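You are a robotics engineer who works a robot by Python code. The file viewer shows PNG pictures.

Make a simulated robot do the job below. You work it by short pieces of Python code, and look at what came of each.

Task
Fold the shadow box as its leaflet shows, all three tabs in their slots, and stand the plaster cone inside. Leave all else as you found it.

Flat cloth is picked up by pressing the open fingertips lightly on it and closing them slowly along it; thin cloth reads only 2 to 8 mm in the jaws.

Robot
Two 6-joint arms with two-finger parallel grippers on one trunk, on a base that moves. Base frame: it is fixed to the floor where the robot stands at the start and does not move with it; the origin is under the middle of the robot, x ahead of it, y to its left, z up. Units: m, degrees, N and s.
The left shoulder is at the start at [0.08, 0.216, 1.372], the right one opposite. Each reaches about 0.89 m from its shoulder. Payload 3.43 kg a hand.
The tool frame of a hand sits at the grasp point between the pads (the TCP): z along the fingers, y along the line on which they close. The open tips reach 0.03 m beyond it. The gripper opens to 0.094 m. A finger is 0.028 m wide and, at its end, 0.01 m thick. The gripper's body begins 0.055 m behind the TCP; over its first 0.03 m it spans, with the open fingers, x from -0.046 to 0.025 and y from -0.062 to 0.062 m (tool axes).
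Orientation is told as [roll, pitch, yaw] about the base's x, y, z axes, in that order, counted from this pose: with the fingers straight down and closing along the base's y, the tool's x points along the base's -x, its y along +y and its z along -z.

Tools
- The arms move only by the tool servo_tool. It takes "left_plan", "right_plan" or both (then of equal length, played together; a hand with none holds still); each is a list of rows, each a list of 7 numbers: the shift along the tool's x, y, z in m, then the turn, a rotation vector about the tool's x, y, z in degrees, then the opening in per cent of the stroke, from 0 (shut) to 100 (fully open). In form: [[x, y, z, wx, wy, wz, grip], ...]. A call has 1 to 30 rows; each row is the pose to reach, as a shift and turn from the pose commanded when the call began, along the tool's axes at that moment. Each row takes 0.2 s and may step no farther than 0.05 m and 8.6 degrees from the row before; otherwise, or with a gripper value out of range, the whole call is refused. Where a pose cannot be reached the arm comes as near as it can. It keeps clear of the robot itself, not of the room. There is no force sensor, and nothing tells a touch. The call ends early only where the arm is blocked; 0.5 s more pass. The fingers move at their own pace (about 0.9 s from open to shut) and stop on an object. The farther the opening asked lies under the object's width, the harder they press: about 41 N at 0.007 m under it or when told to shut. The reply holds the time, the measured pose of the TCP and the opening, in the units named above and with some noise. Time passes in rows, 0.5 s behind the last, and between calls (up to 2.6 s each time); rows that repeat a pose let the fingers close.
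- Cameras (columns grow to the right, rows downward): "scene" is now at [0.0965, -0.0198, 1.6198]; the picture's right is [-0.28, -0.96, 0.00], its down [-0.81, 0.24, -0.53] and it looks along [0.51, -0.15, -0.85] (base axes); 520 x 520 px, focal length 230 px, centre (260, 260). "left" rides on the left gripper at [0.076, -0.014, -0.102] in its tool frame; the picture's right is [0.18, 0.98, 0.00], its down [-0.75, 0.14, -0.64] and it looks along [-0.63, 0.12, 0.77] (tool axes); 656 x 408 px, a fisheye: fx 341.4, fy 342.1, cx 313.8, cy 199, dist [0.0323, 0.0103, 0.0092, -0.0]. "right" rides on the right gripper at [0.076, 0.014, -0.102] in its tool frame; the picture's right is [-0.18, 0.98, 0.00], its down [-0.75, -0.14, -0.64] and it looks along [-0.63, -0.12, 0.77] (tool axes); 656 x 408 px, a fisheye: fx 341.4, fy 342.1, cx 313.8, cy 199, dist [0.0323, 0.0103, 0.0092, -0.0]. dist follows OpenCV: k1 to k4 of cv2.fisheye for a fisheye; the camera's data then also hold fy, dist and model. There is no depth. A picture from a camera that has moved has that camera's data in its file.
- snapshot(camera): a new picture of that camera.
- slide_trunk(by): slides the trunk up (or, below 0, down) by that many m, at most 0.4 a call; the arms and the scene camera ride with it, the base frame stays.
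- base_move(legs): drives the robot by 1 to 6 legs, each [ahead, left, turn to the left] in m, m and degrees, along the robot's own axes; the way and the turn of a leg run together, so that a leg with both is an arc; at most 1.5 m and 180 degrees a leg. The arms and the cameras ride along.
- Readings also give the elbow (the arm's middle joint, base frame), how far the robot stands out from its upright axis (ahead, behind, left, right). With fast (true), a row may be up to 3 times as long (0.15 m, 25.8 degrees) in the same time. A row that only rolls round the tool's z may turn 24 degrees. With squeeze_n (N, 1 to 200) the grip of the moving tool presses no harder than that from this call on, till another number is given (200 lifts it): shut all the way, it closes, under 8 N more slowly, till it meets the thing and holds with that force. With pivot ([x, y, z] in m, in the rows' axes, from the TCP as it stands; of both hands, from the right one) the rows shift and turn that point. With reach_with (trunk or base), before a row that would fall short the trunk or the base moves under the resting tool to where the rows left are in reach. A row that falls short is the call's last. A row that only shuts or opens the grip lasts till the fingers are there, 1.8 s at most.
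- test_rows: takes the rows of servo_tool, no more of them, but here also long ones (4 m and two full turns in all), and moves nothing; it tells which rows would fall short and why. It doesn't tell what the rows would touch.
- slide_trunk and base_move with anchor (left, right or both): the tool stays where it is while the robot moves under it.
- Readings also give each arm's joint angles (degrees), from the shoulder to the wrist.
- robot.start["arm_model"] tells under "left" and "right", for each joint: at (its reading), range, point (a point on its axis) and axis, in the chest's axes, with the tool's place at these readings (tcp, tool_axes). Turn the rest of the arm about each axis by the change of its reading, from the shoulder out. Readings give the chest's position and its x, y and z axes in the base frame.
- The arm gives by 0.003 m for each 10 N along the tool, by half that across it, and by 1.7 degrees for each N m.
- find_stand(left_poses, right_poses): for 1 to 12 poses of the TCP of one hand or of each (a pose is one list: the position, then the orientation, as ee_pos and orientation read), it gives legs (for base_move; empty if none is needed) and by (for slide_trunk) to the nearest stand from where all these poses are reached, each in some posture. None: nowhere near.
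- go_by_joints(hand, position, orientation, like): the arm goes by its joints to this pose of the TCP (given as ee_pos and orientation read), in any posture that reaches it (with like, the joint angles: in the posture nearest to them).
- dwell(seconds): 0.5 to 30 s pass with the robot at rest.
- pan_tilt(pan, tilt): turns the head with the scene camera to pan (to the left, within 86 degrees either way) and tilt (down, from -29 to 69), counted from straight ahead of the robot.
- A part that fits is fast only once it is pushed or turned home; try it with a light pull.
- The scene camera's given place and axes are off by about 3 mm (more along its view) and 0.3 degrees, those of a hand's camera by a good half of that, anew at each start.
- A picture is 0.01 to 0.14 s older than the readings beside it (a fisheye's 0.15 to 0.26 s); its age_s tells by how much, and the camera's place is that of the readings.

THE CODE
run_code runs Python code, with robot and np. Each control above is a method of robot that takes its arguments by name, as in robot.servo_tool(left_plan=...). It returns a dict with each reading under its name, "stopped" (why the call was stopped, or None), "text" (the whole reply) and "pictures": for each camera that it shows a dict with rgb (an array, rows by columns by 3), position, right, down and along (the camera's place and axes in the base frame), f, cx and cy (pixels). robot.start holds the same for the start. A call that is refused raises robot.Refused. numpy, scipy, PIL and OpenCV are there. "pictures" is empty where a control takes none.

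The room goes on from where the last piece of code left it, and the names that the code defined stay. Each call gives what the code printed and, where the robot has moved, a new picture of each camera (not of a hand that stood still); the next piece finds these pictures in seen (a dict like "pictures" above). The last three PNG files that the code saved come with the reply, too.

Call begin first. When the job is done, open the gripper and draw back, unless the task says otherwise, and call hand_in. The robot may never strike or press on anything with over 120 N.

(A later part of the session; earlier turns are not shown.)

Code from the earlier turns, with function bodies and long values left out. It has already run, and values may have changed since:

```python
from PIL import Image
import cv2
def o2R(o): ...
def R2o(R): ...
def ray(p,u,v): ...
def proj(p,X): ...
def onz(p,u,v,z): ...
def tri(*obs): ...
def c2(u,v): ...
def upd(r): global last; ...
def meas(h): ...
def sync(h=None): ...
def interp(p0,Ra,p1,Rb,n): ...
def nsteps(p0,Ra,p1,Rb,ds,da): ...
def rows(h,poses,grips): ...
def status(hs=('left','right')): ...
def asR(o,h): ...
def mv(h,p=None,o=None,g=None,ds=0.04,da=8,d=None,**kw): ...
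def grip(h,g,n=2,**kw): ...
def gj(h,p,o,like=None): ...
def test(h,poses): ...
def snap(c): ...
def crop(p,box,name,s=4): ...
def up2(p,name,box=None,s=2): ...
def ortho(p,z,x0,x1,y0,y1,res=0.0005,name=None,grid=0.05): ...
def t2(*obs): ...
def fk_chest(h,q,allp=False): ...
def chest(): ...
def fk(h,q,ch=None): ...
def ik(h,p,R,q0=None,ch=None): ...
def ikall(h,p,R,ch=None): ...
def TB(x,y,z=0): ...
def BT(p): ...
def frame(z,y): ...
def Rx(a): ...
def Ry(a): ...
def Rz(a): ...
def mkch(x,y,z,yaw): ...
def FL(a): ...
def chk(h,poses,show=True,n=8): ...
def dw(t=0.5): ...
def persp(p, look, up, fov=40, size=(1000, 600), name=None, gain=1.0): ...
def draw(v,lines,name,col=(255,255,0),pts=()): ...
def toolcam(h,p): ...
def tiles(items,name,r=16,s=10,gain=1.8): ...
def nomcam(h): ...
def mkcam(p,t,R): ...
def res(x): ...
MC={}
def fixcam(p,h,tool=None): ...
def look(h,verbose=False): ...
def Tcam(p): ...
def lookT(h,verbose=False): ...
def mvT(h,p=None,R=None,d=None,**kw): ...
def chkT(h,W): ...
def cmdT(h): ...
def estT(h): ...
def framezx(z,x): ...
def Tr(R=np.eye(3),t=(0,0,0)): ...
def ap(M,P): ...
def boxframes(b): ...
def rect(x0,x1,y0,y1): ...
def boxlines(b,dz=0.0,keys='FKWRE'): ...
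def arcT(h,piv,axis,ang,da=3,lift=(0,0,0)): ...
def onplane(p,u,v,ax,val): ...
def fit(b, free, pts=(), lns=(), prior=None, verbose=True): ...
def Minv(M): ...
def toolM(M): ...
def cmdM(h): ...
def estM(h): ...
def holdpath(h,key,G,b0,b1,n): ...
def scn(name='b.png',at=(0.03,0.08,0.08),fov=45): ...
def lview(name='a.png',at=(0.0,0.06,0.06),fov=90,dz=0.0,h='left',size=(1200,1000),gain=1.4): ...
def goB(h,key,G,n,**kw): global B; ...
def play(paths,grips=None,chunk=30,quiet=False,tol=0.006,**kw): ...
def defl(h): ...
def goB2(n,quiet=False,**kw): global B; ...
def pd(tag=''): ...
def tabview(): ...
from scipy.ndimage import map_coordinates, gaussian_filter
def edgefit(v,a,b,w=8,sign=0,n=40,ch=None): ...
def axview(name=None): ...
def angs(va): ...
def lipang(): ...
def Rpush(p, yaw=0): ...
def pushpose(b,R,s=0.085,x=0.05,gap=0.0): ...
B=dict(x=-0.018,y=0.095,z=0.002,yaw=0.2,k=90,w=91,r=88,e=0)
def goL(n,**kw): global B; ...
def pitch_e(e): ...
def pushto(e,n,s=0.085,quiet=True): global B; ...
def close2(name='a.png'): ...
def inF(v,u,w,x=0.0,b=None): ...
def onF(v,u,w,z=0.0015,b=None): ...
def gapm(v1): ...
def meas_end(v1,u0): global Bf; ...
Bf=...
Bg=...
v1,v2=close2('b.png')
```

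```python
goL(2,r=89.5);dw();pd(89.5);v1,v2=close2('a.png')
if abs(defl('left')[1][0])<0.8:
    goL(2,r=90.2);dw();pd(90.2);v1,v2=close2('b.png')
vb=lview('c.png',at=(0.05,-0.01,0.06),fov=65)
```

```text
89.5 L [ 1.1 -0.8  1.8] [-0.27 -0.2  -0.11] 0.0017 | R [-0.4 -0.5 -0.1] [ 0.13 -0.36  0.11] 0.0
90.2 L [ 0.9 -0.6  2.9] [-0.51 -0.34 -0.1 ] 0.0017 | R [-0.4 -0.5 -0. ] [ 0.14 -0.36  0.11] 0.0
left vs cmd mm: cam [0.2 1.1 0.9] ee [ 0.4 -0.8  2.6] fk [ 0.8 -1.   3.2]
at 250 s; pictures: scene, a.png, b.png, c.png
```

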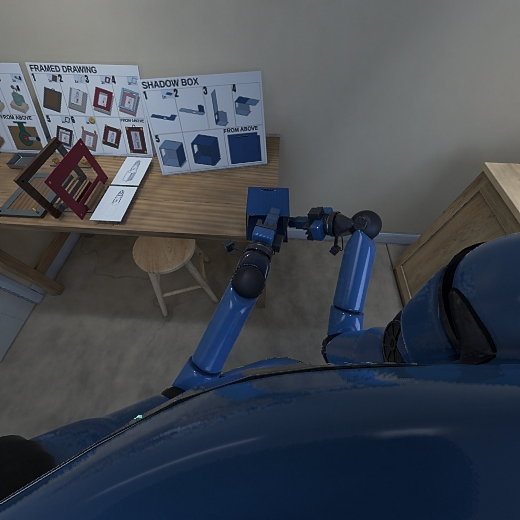

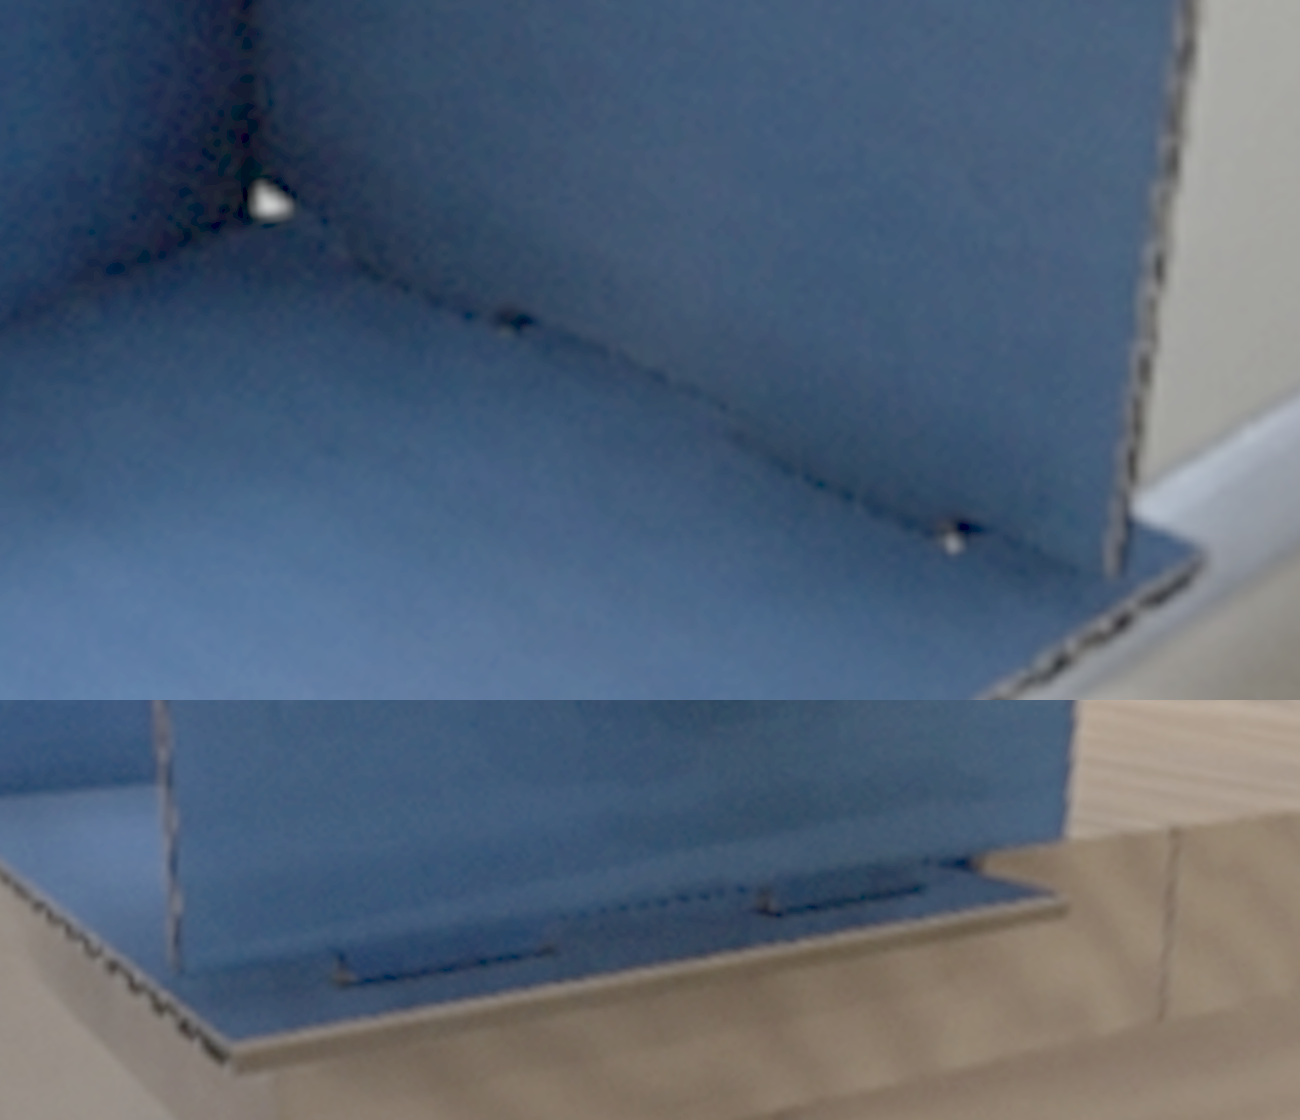

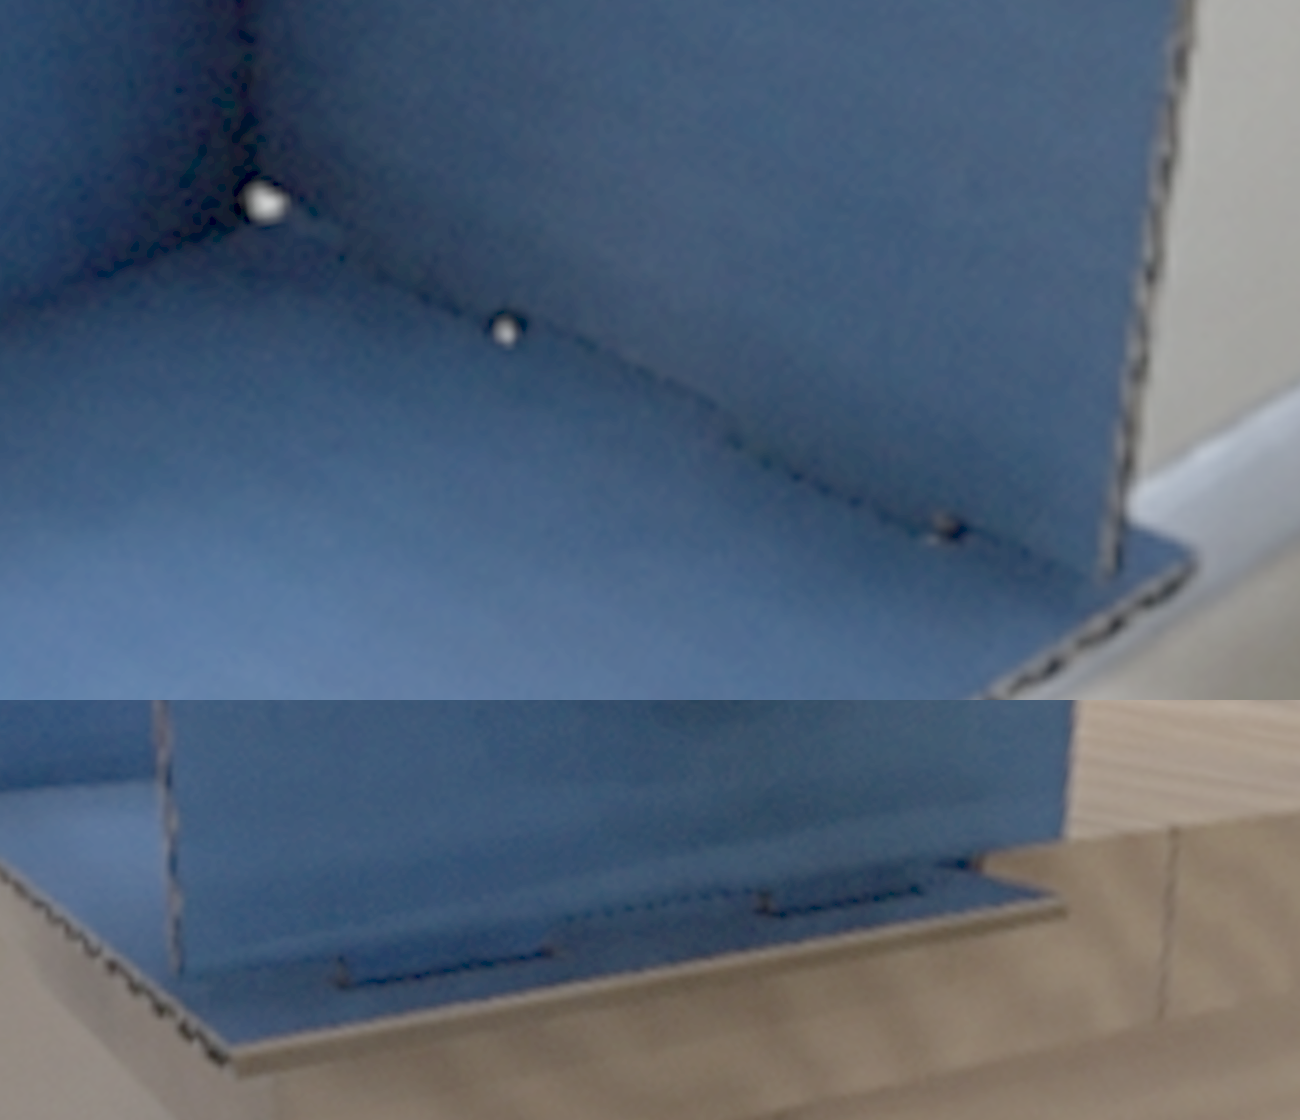

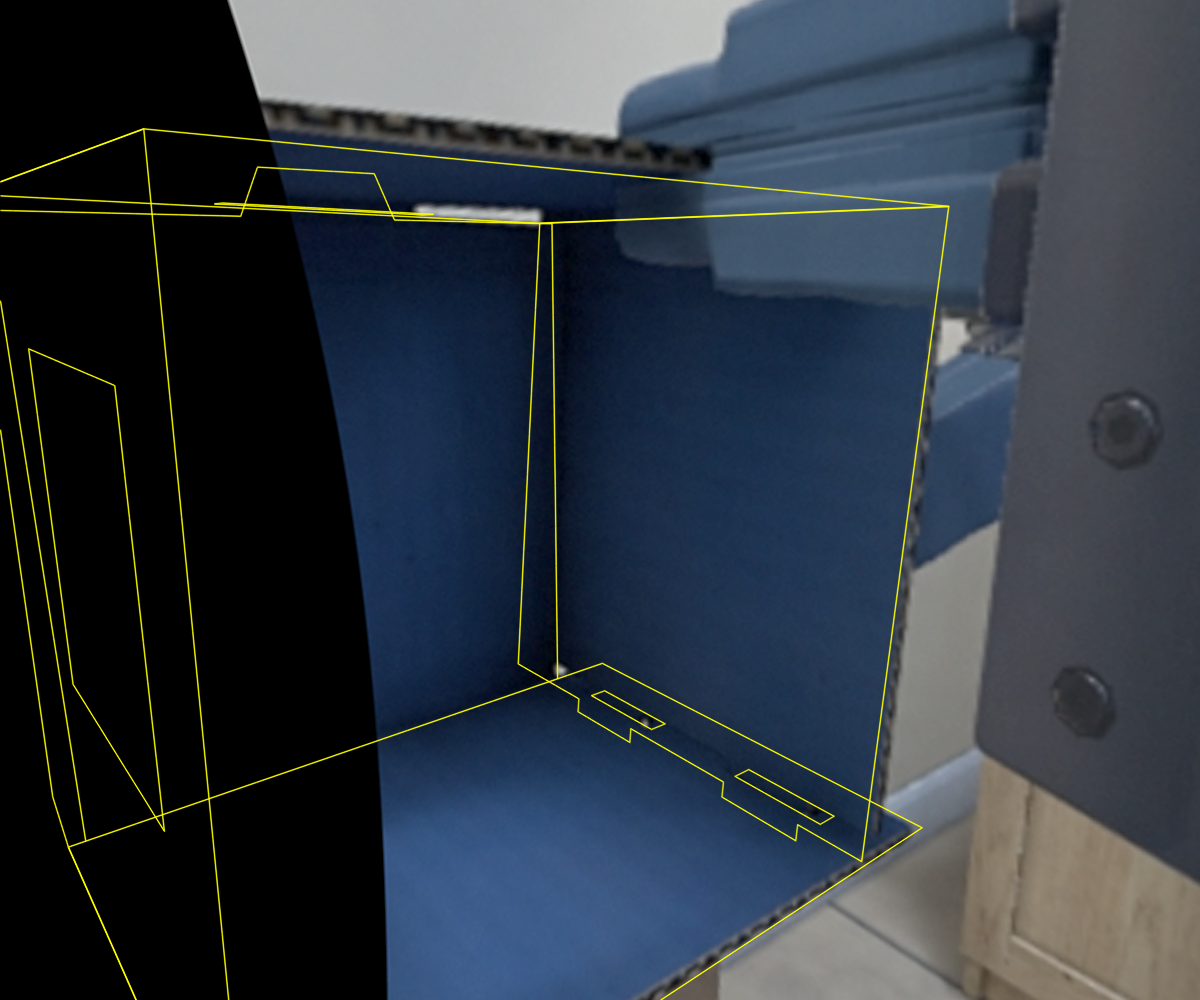

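```python
goL(2,r=88.0);mvT('right',d=[0,-0.0012,0],quiet=True);dw();pd(88);v1,v2=close2('a.png')
goL(2,r=89.0);dw();pd(89)
goL(2,r=89.8);dw();pd(89.8);v1,v2=close2('b.png');vb=lview('c.png',at=(0.05,-0.01,0.06),fov=65)
```

```text
88 L [ 0.  -0.8  0.1] [0.41 0.05 0.34] 0.0017 | R [0.5 0.4 0.3] [ 0.22 -0.35  0.15] 0.0
89 L [-0.5 -0.4  1.2] [-0.29 -0.2  -0.13] 0.0017 | R [0.6 0.7 0.3] [ 0.2  -0.38  0.14] 0.0
89.8 L [-0.6 -1.   2.4] [-0.1  -0.15 -0.14] 0.0017 | R [0.6 0.5 0.1] [ 0.15 -0.4   0.07] 0.0
left vs cmd mm: cam [-0.5  1.3  0.1] ee [-1.2 -0.2  1.8] fk [-0.6 -1.2  3. ]
at 254 s; pictures: scene, a.png, b.png, c.png
```

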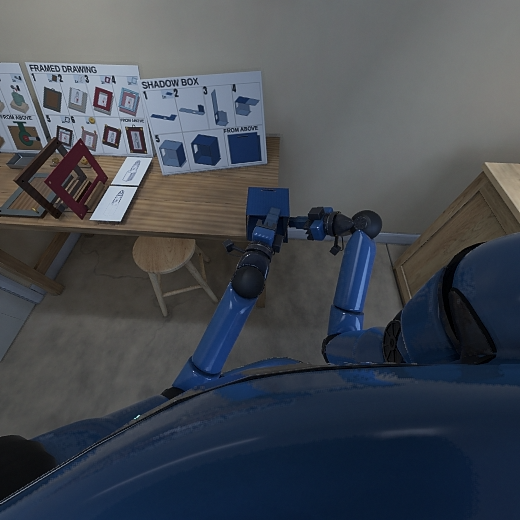

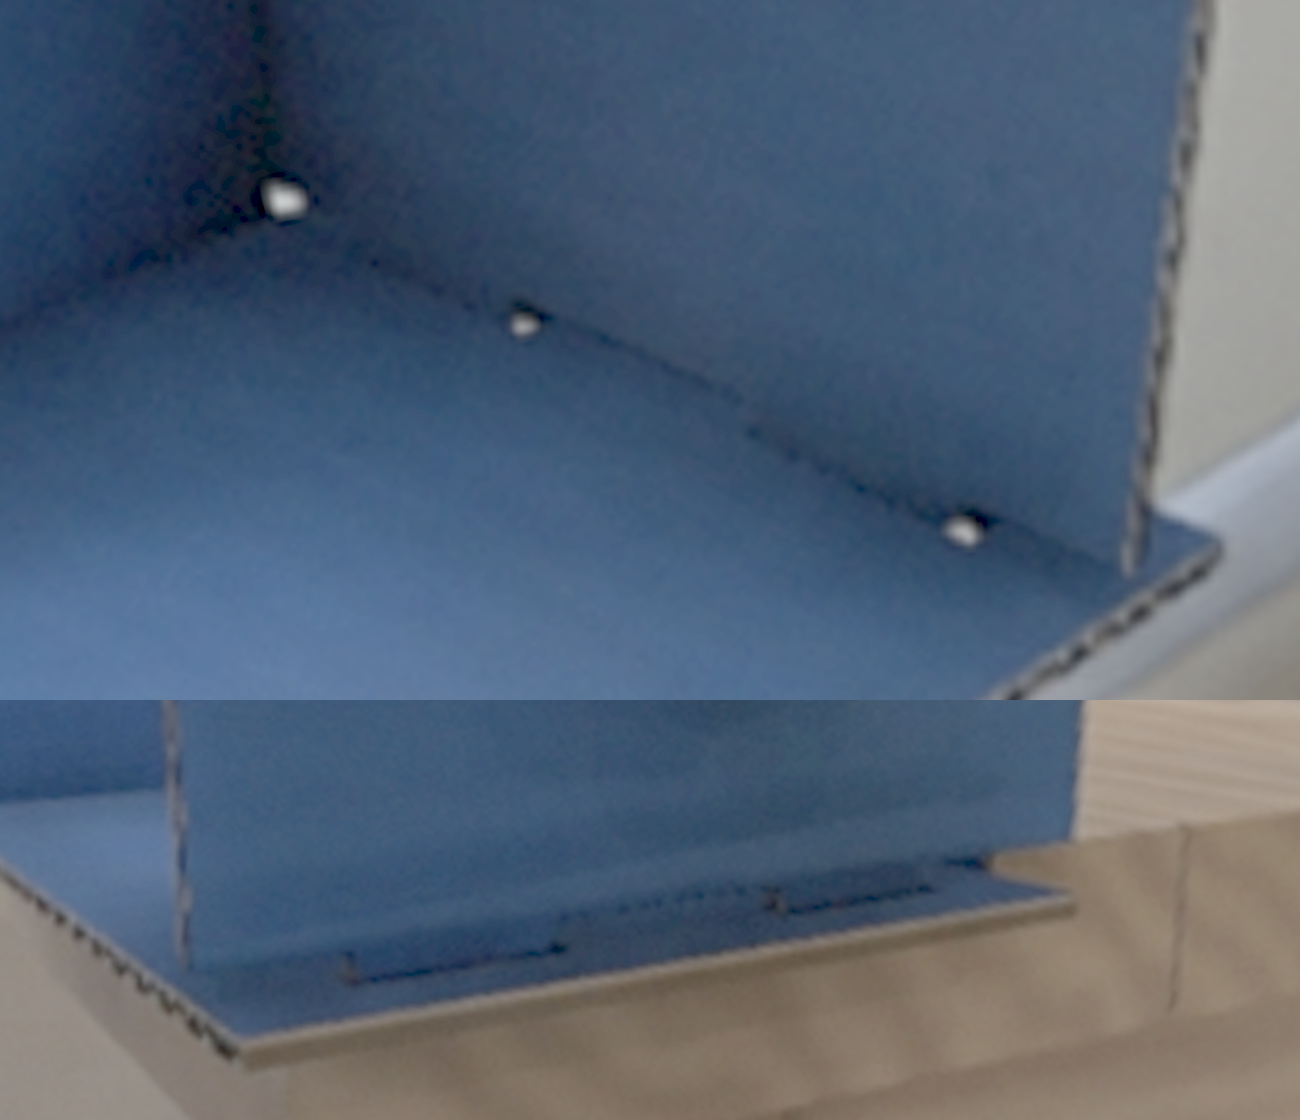

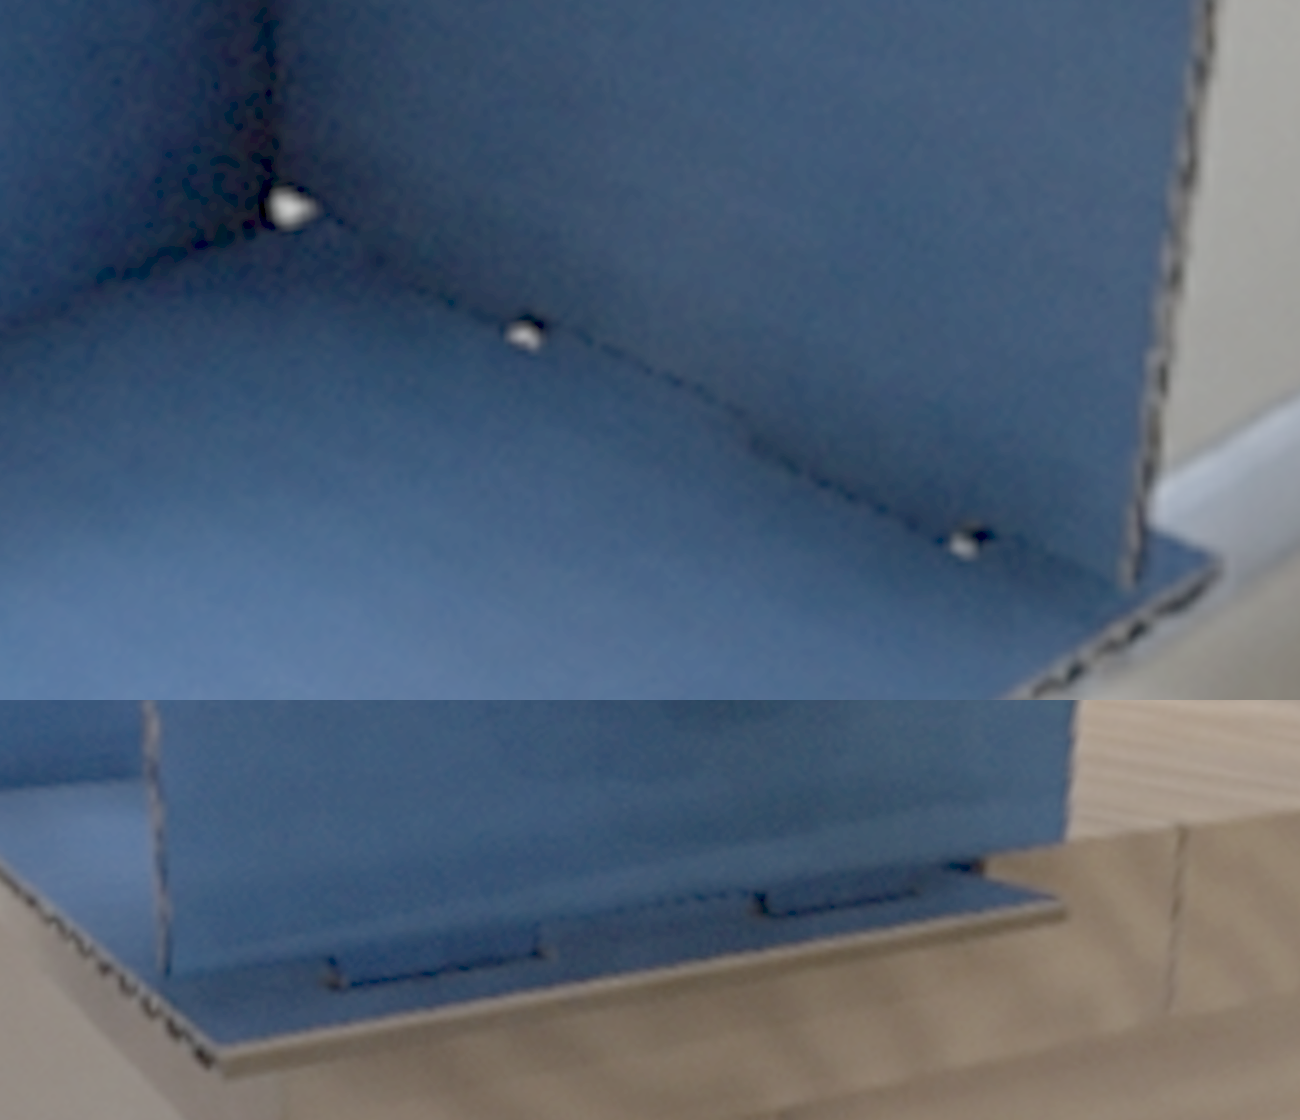

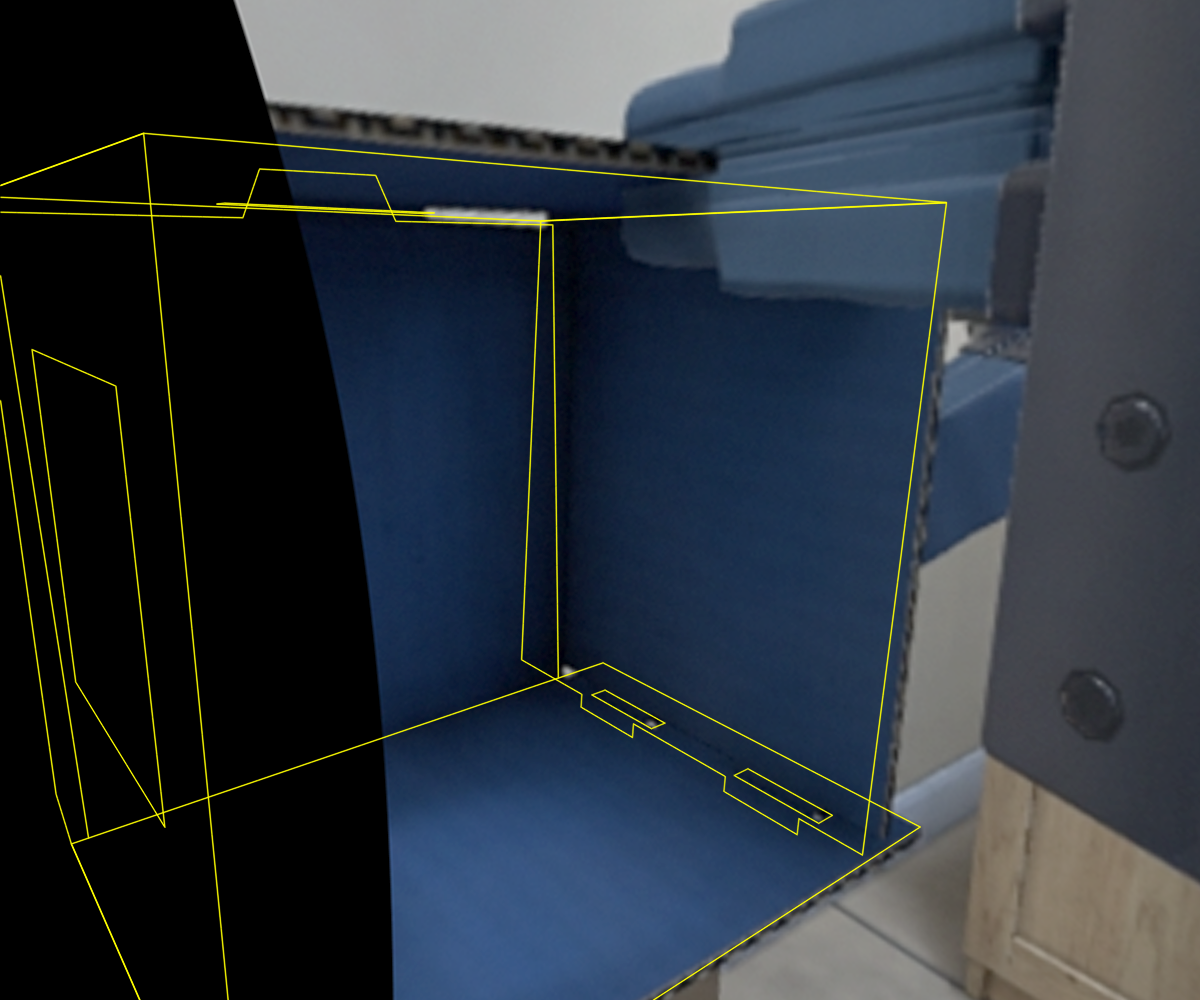

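```python
Bf=fit(dict(B,roll=0,pitch=0),['x','y','z'],pts=[(v1,'F',(0,-0.1325,0.0015),(1221,563)),(v1,'F',(0.0985,-0.117,0.0015),(282,226))])
print(inF(v1,1136,540,0,Bf),inF(v1,1205,20,0,Bf),'shoulder',inF(v1,1122,588,0,Bf))
goL(2,r=89.3)
mvT('right',d=[0,-0.004,0],ds=0.0005,quiet=True);dw();pd();v1,v2=close2('a.png')
```

```text
{'x': -0.0177, 'y': 0.0941, 'z': -0.0002, 'yaw': 0.2, 'k': 90, 'w': 91, 'r': 89.8, 'e': 93.5, 'roll': 0, 'pitch': 0} res [ 0.  -0.2  0.3 -0.   0.3 -0.4]
[   0.  -119.7    8.8] [   0.  -121.5   49.2] shoulder [   0.  -118.5    5.2]
 L [-0.2 -1.2  1.9] [ 0.01 -0.04 -0.2 ] 0.0017 | R [0.9 0.1 0.5] [ 0.23 -0.4   0.1 ] 0.0
at 257 s; pictures: scene, right, a.png
```

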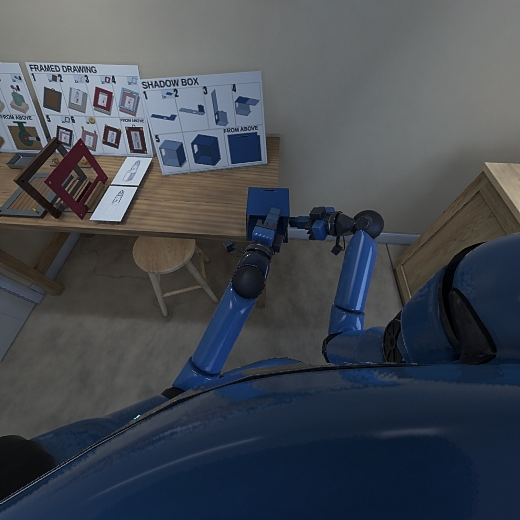

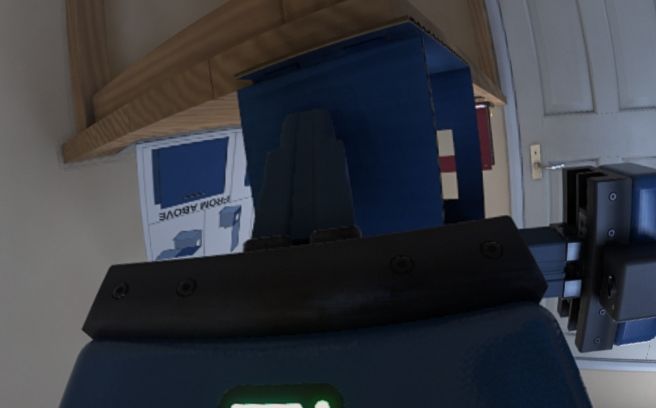

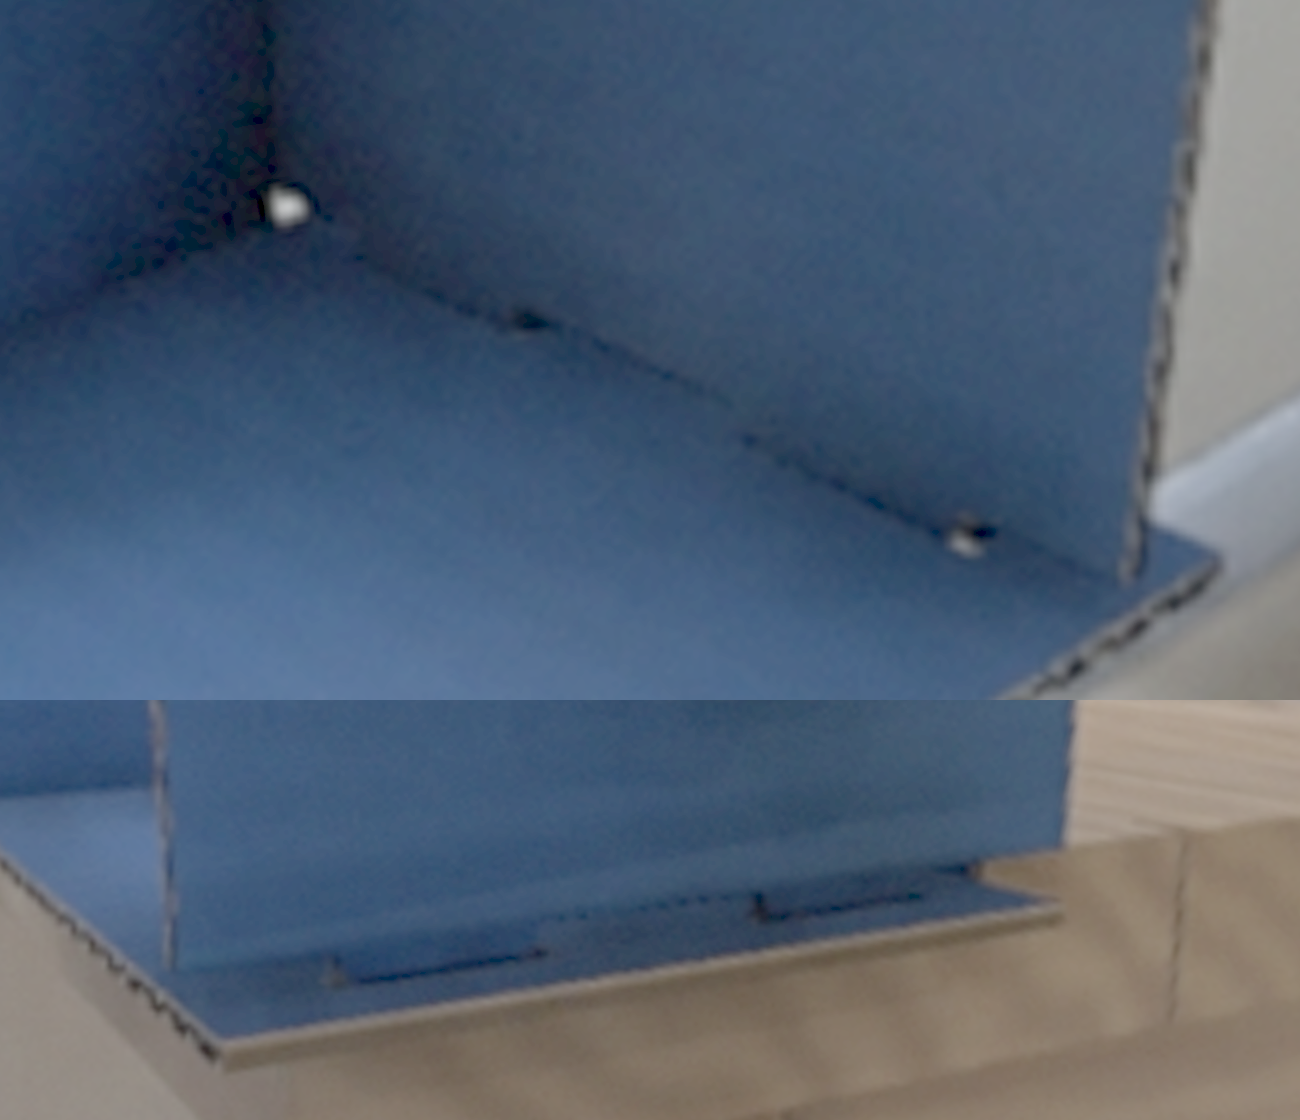

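```python
GRa=Minv(boxframes(dict(B,x=-0.0177,r=89.0))['R'])@estM('left');print(np.round(GRa,4))
def frontview(name=None,res=0.1):
    p=snap('left');c=mkcam(p,*MC['left'][:2])   # camera in the tool frame
    s=np.arange(85,145,res)*1e-3;d=np.arange(70,130,res)*1e-3
    S_,D_=np.meshgrid(s,d);X=np.c_[np.zeros(S_.size),S_.ravel(),D_.ravel()]
    uv=proj(c,ap(Minv(GRa),X))
    im=cv2.remap(p['rgb'],uv[:,0].reshape(S_.shape).astype('f4')-0.5,uv[:,1].reshape(S_.shape).astype('f4')-0.5,cv2.INTER_CUBIC)
    im=np.ascontiguousarray((255*(im/255.)**(1/2.0)).astype('u1'))
    if name: Image.fromarray(im).save(name)
    return dict(rgb=im)
f0=frontview()
goL(4,r=86.8);dw();pd()
f1=frontview()
Image.fromarray(np.hstack([f0['rgb'],f1['rgb']])).save('b.png');v1,v2=close2('a.png')
```

```text
[[ 0.2606 -0.0008  0.9655 -0.0102]
 [-0.9654  0.0054  0.2606  0.0761]
 [-0.0054 -1.      0.0006 -0.0015]
 [ 0.      0.      0.      1.    ]]
 L [ 1.2 -0.5  0.2] [ 0.21  0.36 -0.09] 0.0017 | R [ 1.1 -0.   0.4] [ 0.24 -0.37  0.15] 0.0
at 258 s; pictures: scene, b.png, a.png
```

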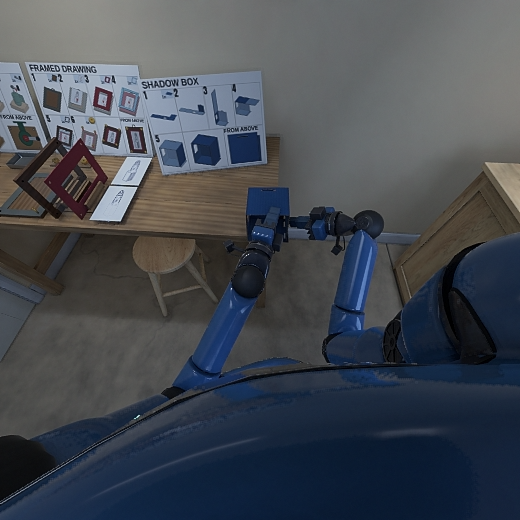

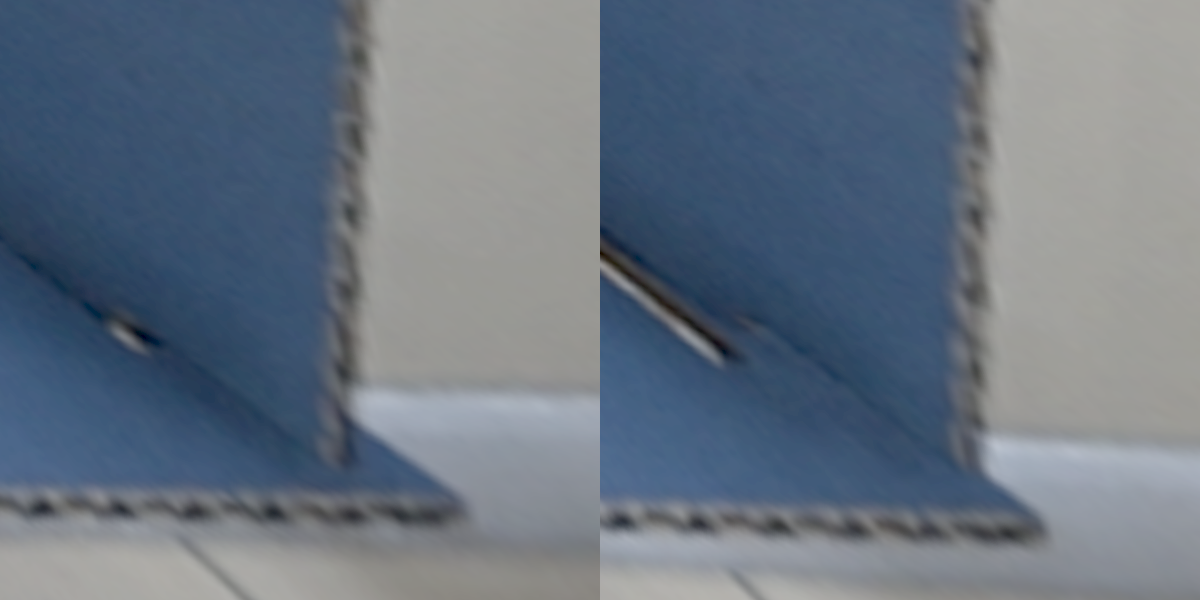

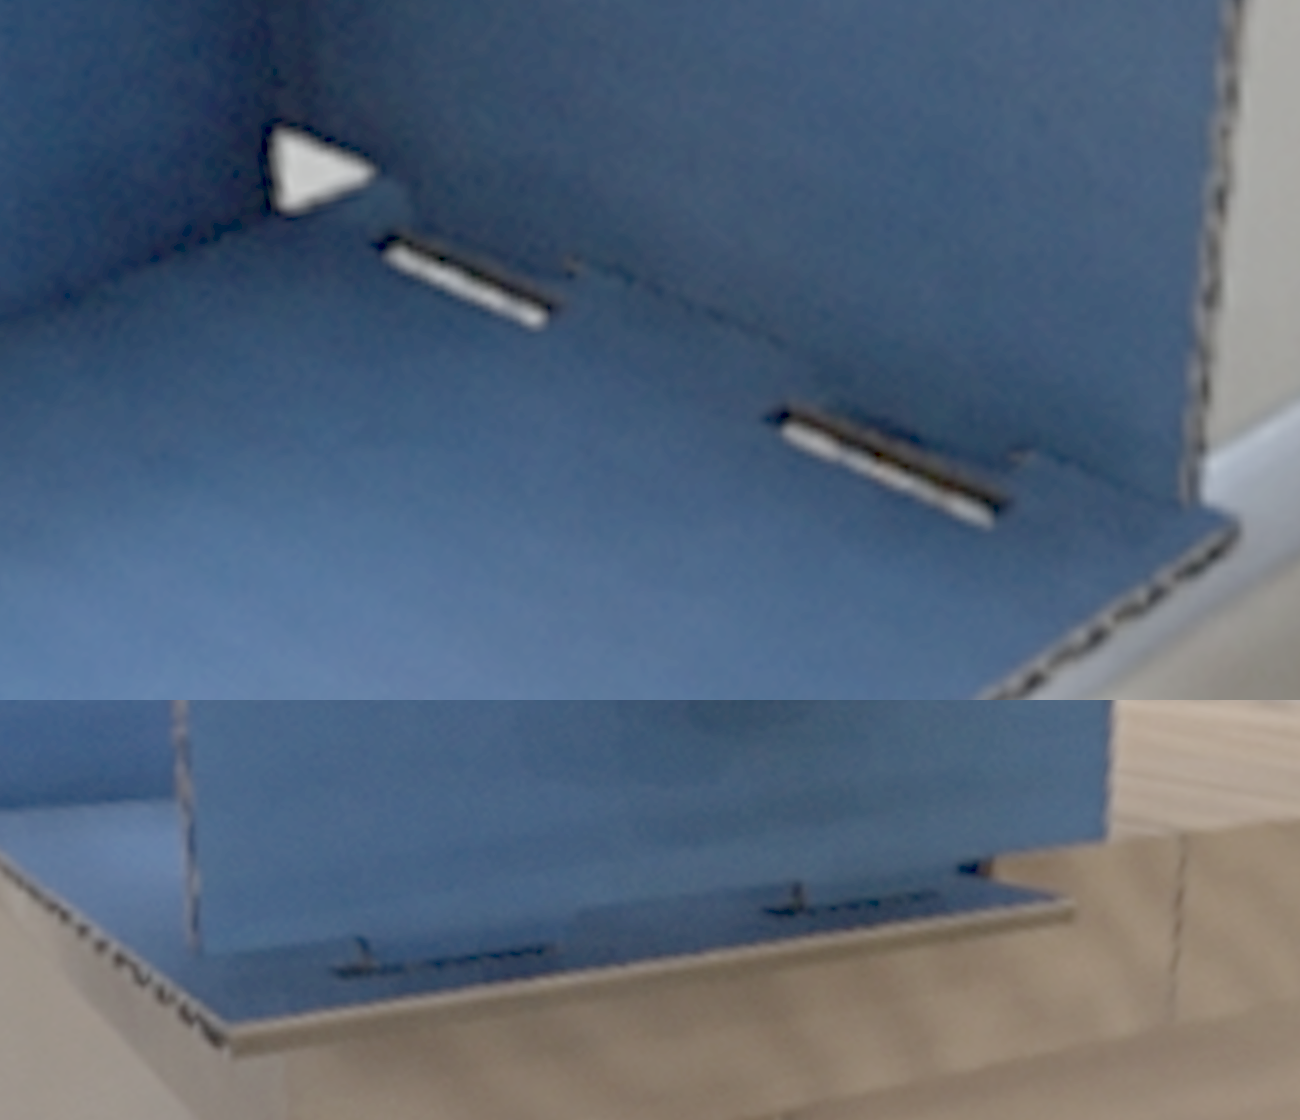

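```python
def footm(f):
    im=f['rgb'].astype(float);g=gaussian_filter(im[...,2]-im[...,0],2.0);lum=gaussian_filter(im.mean(2),2.0)
    def cross(pr,th):
        i=np.argmax(pr<th);return i-(th-pr[i])/(pr[i-1]-pr[i])
    rr=np.arange(150,400,5);uu=[250+cross(g[r,250:],(g[r,230:260].mean())/2) for r in rr];a=np.polyfit(rr,uu,1)
    cc=np.arange(40,280,5);vv=[440+cross(g[440:,c],g[425:445,c].mean()/2) for c in cc];b=np.polyfit(cc,vv,1)
    v0=np.polyval(b,440)
    pts=[]
    for r in np.arange(int(v0)-32,int(v0)-12,2):
        pr=-lum[r,385:];lo,hi=pr[:10].mean(),pr[-40:].mean();pts.append(385+cross(pr,(lo+hi)/2)+(v0-r)*1.32)
    ul=np.mean(pts);uw=np.polyval(a,v0)+15
    return round((ul-uw)/10,2),round(np.degrees(np.arctan(-a[0]))+np.degrees(np.arctan(-b[0])),1),round(v0/10+70,2)
print(footm(f0),footm(f1))
FS=[]
for d in(0.0012,0.0007):
    mvT('right',d=[0,d,0],quiet=True);dw();f=frontview();print(footm(f));FS.append(f['rgb'])
Image.fromarray(np.hstack(FS)).save('b.png')
```

```text
(np.float64(12.39), np.float64(0.7), np.float64(119.73)) (np.float64(7.11), np.float64(-1.4), np.float64(121.42))
(np.float64(8.73), np.float64(-0.9), np.float64(122.16))
(np.float64(9.54), np.float64(0.1), np.float64(121.81))
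at 260 s; pictures: scene, b.png
```

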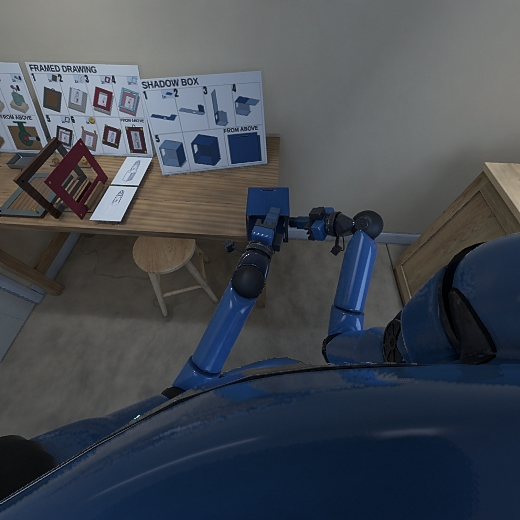

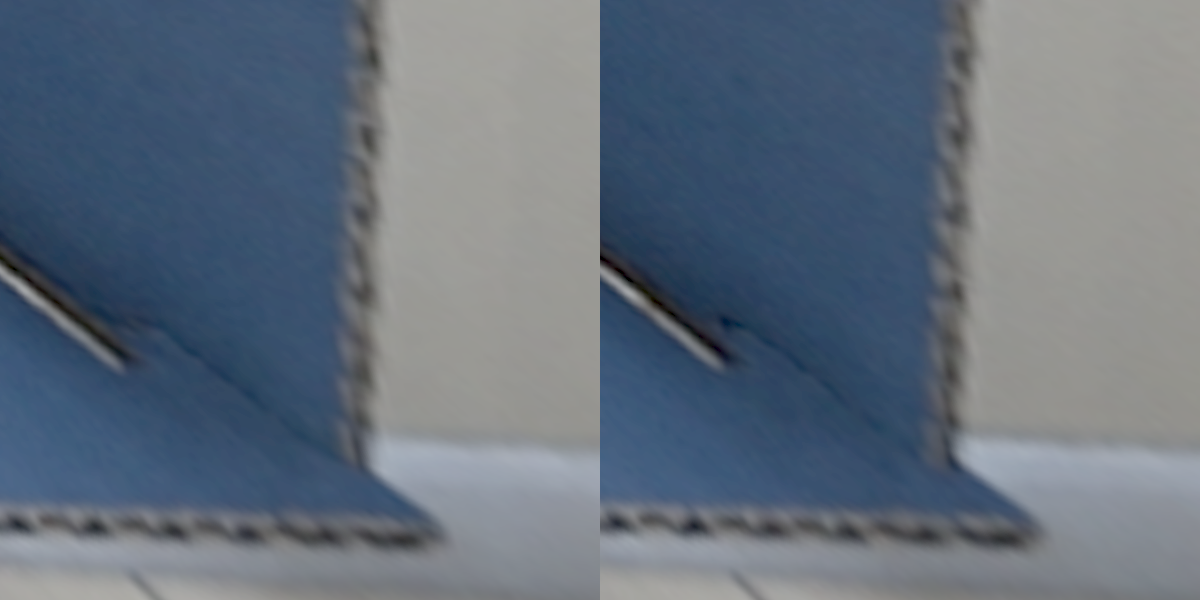

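```python
mvT('right',d=[0,0.0007,0],quiet=True);dw();f=frontview();print(footm(f));FS=[]
for r in(87.6,88.3,89.0):
    goL(2,r=r);dw();f=frontview();print(r,footm(f));pd();FS.append(f['rgb'][250:,150:])
Image.fromarray(np.hstack(FS)).save('b.png');v1,v2=close2('a.png')
```

```text
(np.float64(9.65), np.float64(0.0), np.float64(121.85))
87.6 (np.float64(9.07), np.float64(-0.3), np.float64(121.37))
 L [ 1.4 -0.5  1.6] [-0.14  0.3  -0.04] 0.0017 | R [ 0.3 -1.4 -0.3] [ 0.22 -0.36  0.1 ] 0.0
88.3 (np.float64(7.09), np.float64(-1.6), np.float64(120.12))
 L [ 1.  -0.1  0.1] [ 0.2  -0.    0.16] 0.0017 | R [ 0.2 -1.7  0.2] [ 0.25 -0.42  0.08] 0.0
89.0 (np.float64(7.51), np.float64(-1.5), np.float64(119.99))
 L [ 1.  -0.4  0.7] [-0.11 -0.17  0.09] 0.0017 | R [ 0.1 -1.5 -0.1] [ 0.2  -0.39  0.06] 0.0
at 265 s; pictures: scene, b.png, a.png
```

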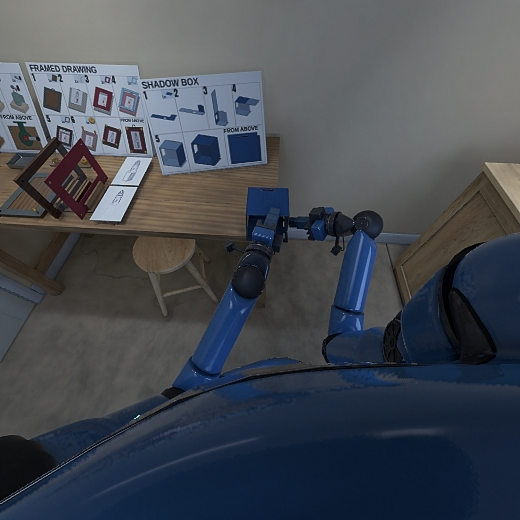

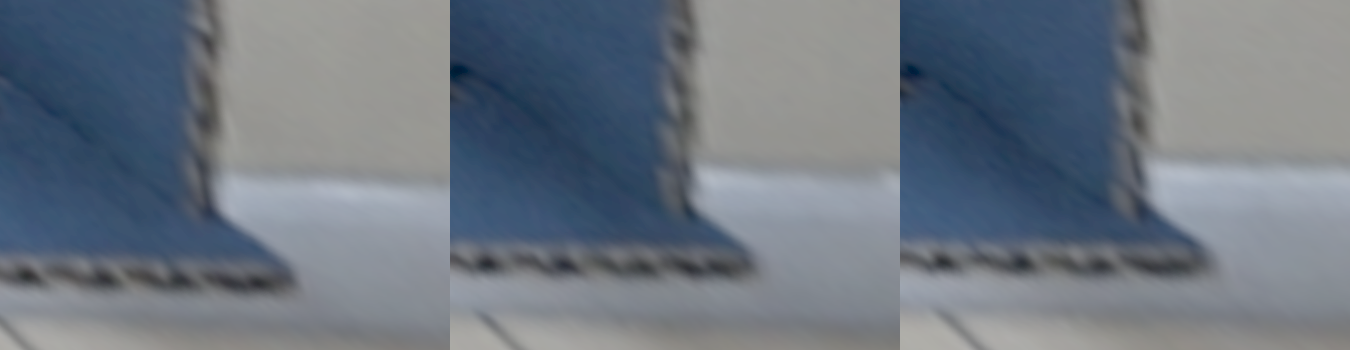

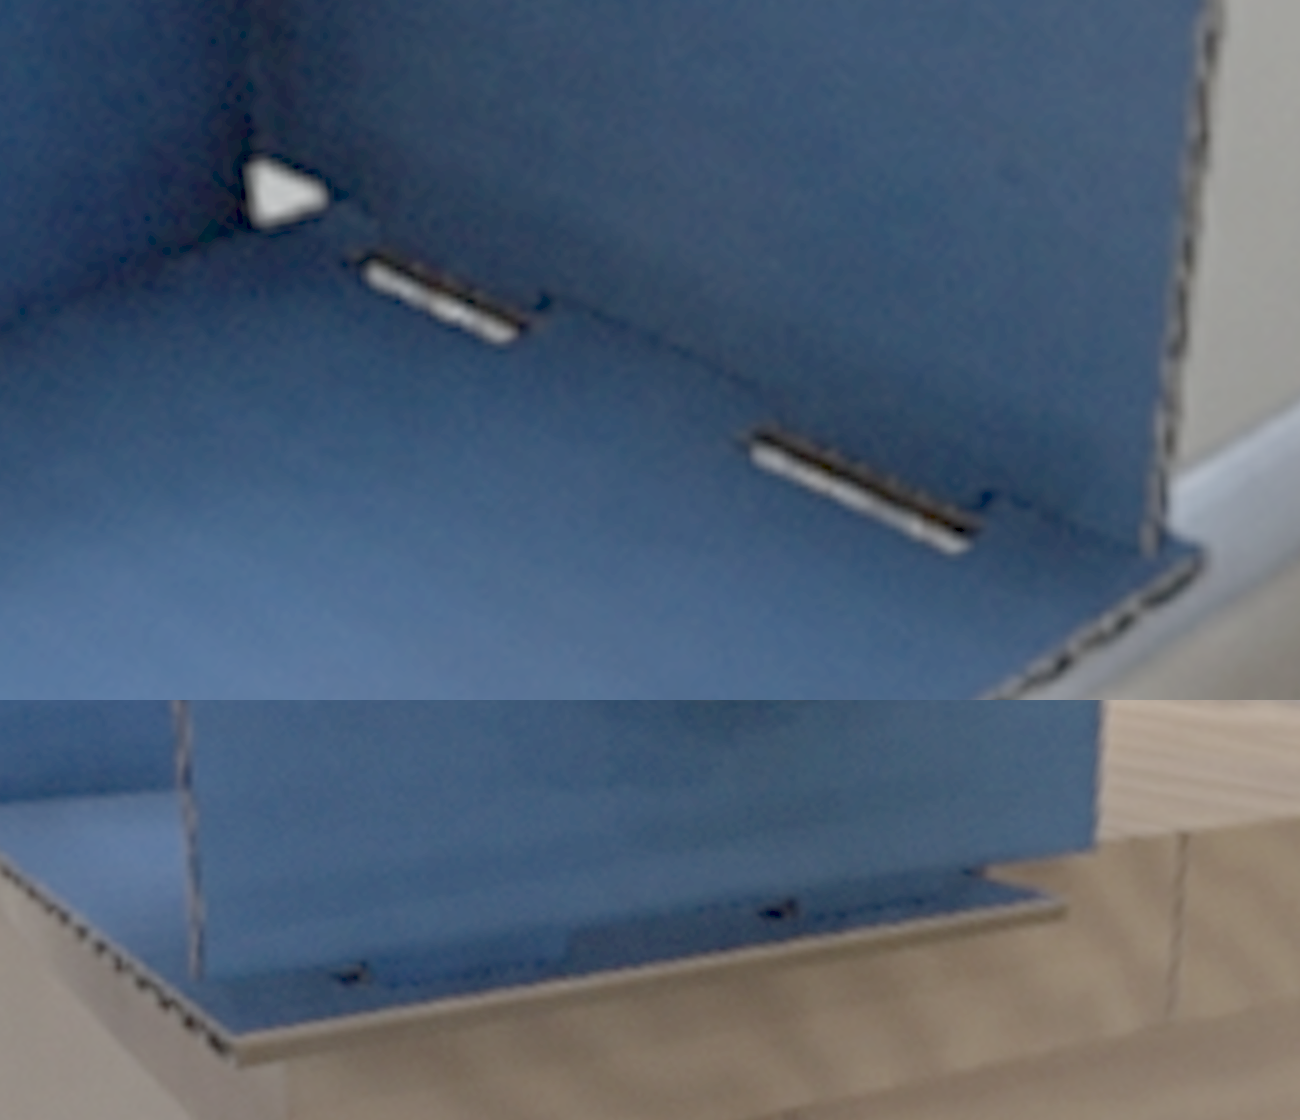

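```python
FS=[]
for i in range(12):
    mvT('right',d=[0,0.0005,0],quiet=True);f=frontview();m=footm(f);print(i,*m,np.round(defl('left')[0],1),np.round(defl('left')[1],1),np.round(defl('right')[0],1));FS.append(f['rgb'][250:,150:])
    if m[2]<119.2 or m[0]>10.7: break
dw();f=frontview();print(footm(f))
Image.fromarray(np.hstack(FS[-2:]+[f['rgb'][250:,150:]])).save('b.png');v1,v2=close2('a.png')
```

```text
0 7.62 -1.2 119.97 [ 1.1 -0.2  0.6] [-0.1 -0.2  0.2] [ 0.2 -0.8 -0.1]
1 7.67 -1.3 120.01 [ 1.  -0.1  0.6] [-0.1 -0.1  0.2] [ 0.2 -1.4 -0.2]
2 7.75 -1.0 119.97 [ 1.  -0.1  0.6] [-0.1 -0.1  0.2] [ 0.2 -1.8 -0.2]
3 7.75 -0.7 119.92 [1.1 0.1 0.6] [-0.1 -0.1  0.2] [ 0.1 -1.  -0. ]
4 10.33 0.0 119.96 [0.8 0.4 0.8] [ 0.1 -0.1  0.1] [-0.6 -0.5  0.5]
5 12.0 1.2 118.45 [0.8 0.4 0.8] [ 0.1 -0.1  0.1] [-0.9 -0.9  0.1]
(np.float64(11.7), np.float64(1.3), np.float64(118.31))
at 267 s; pictures: scene, right, b.png, a.png
```

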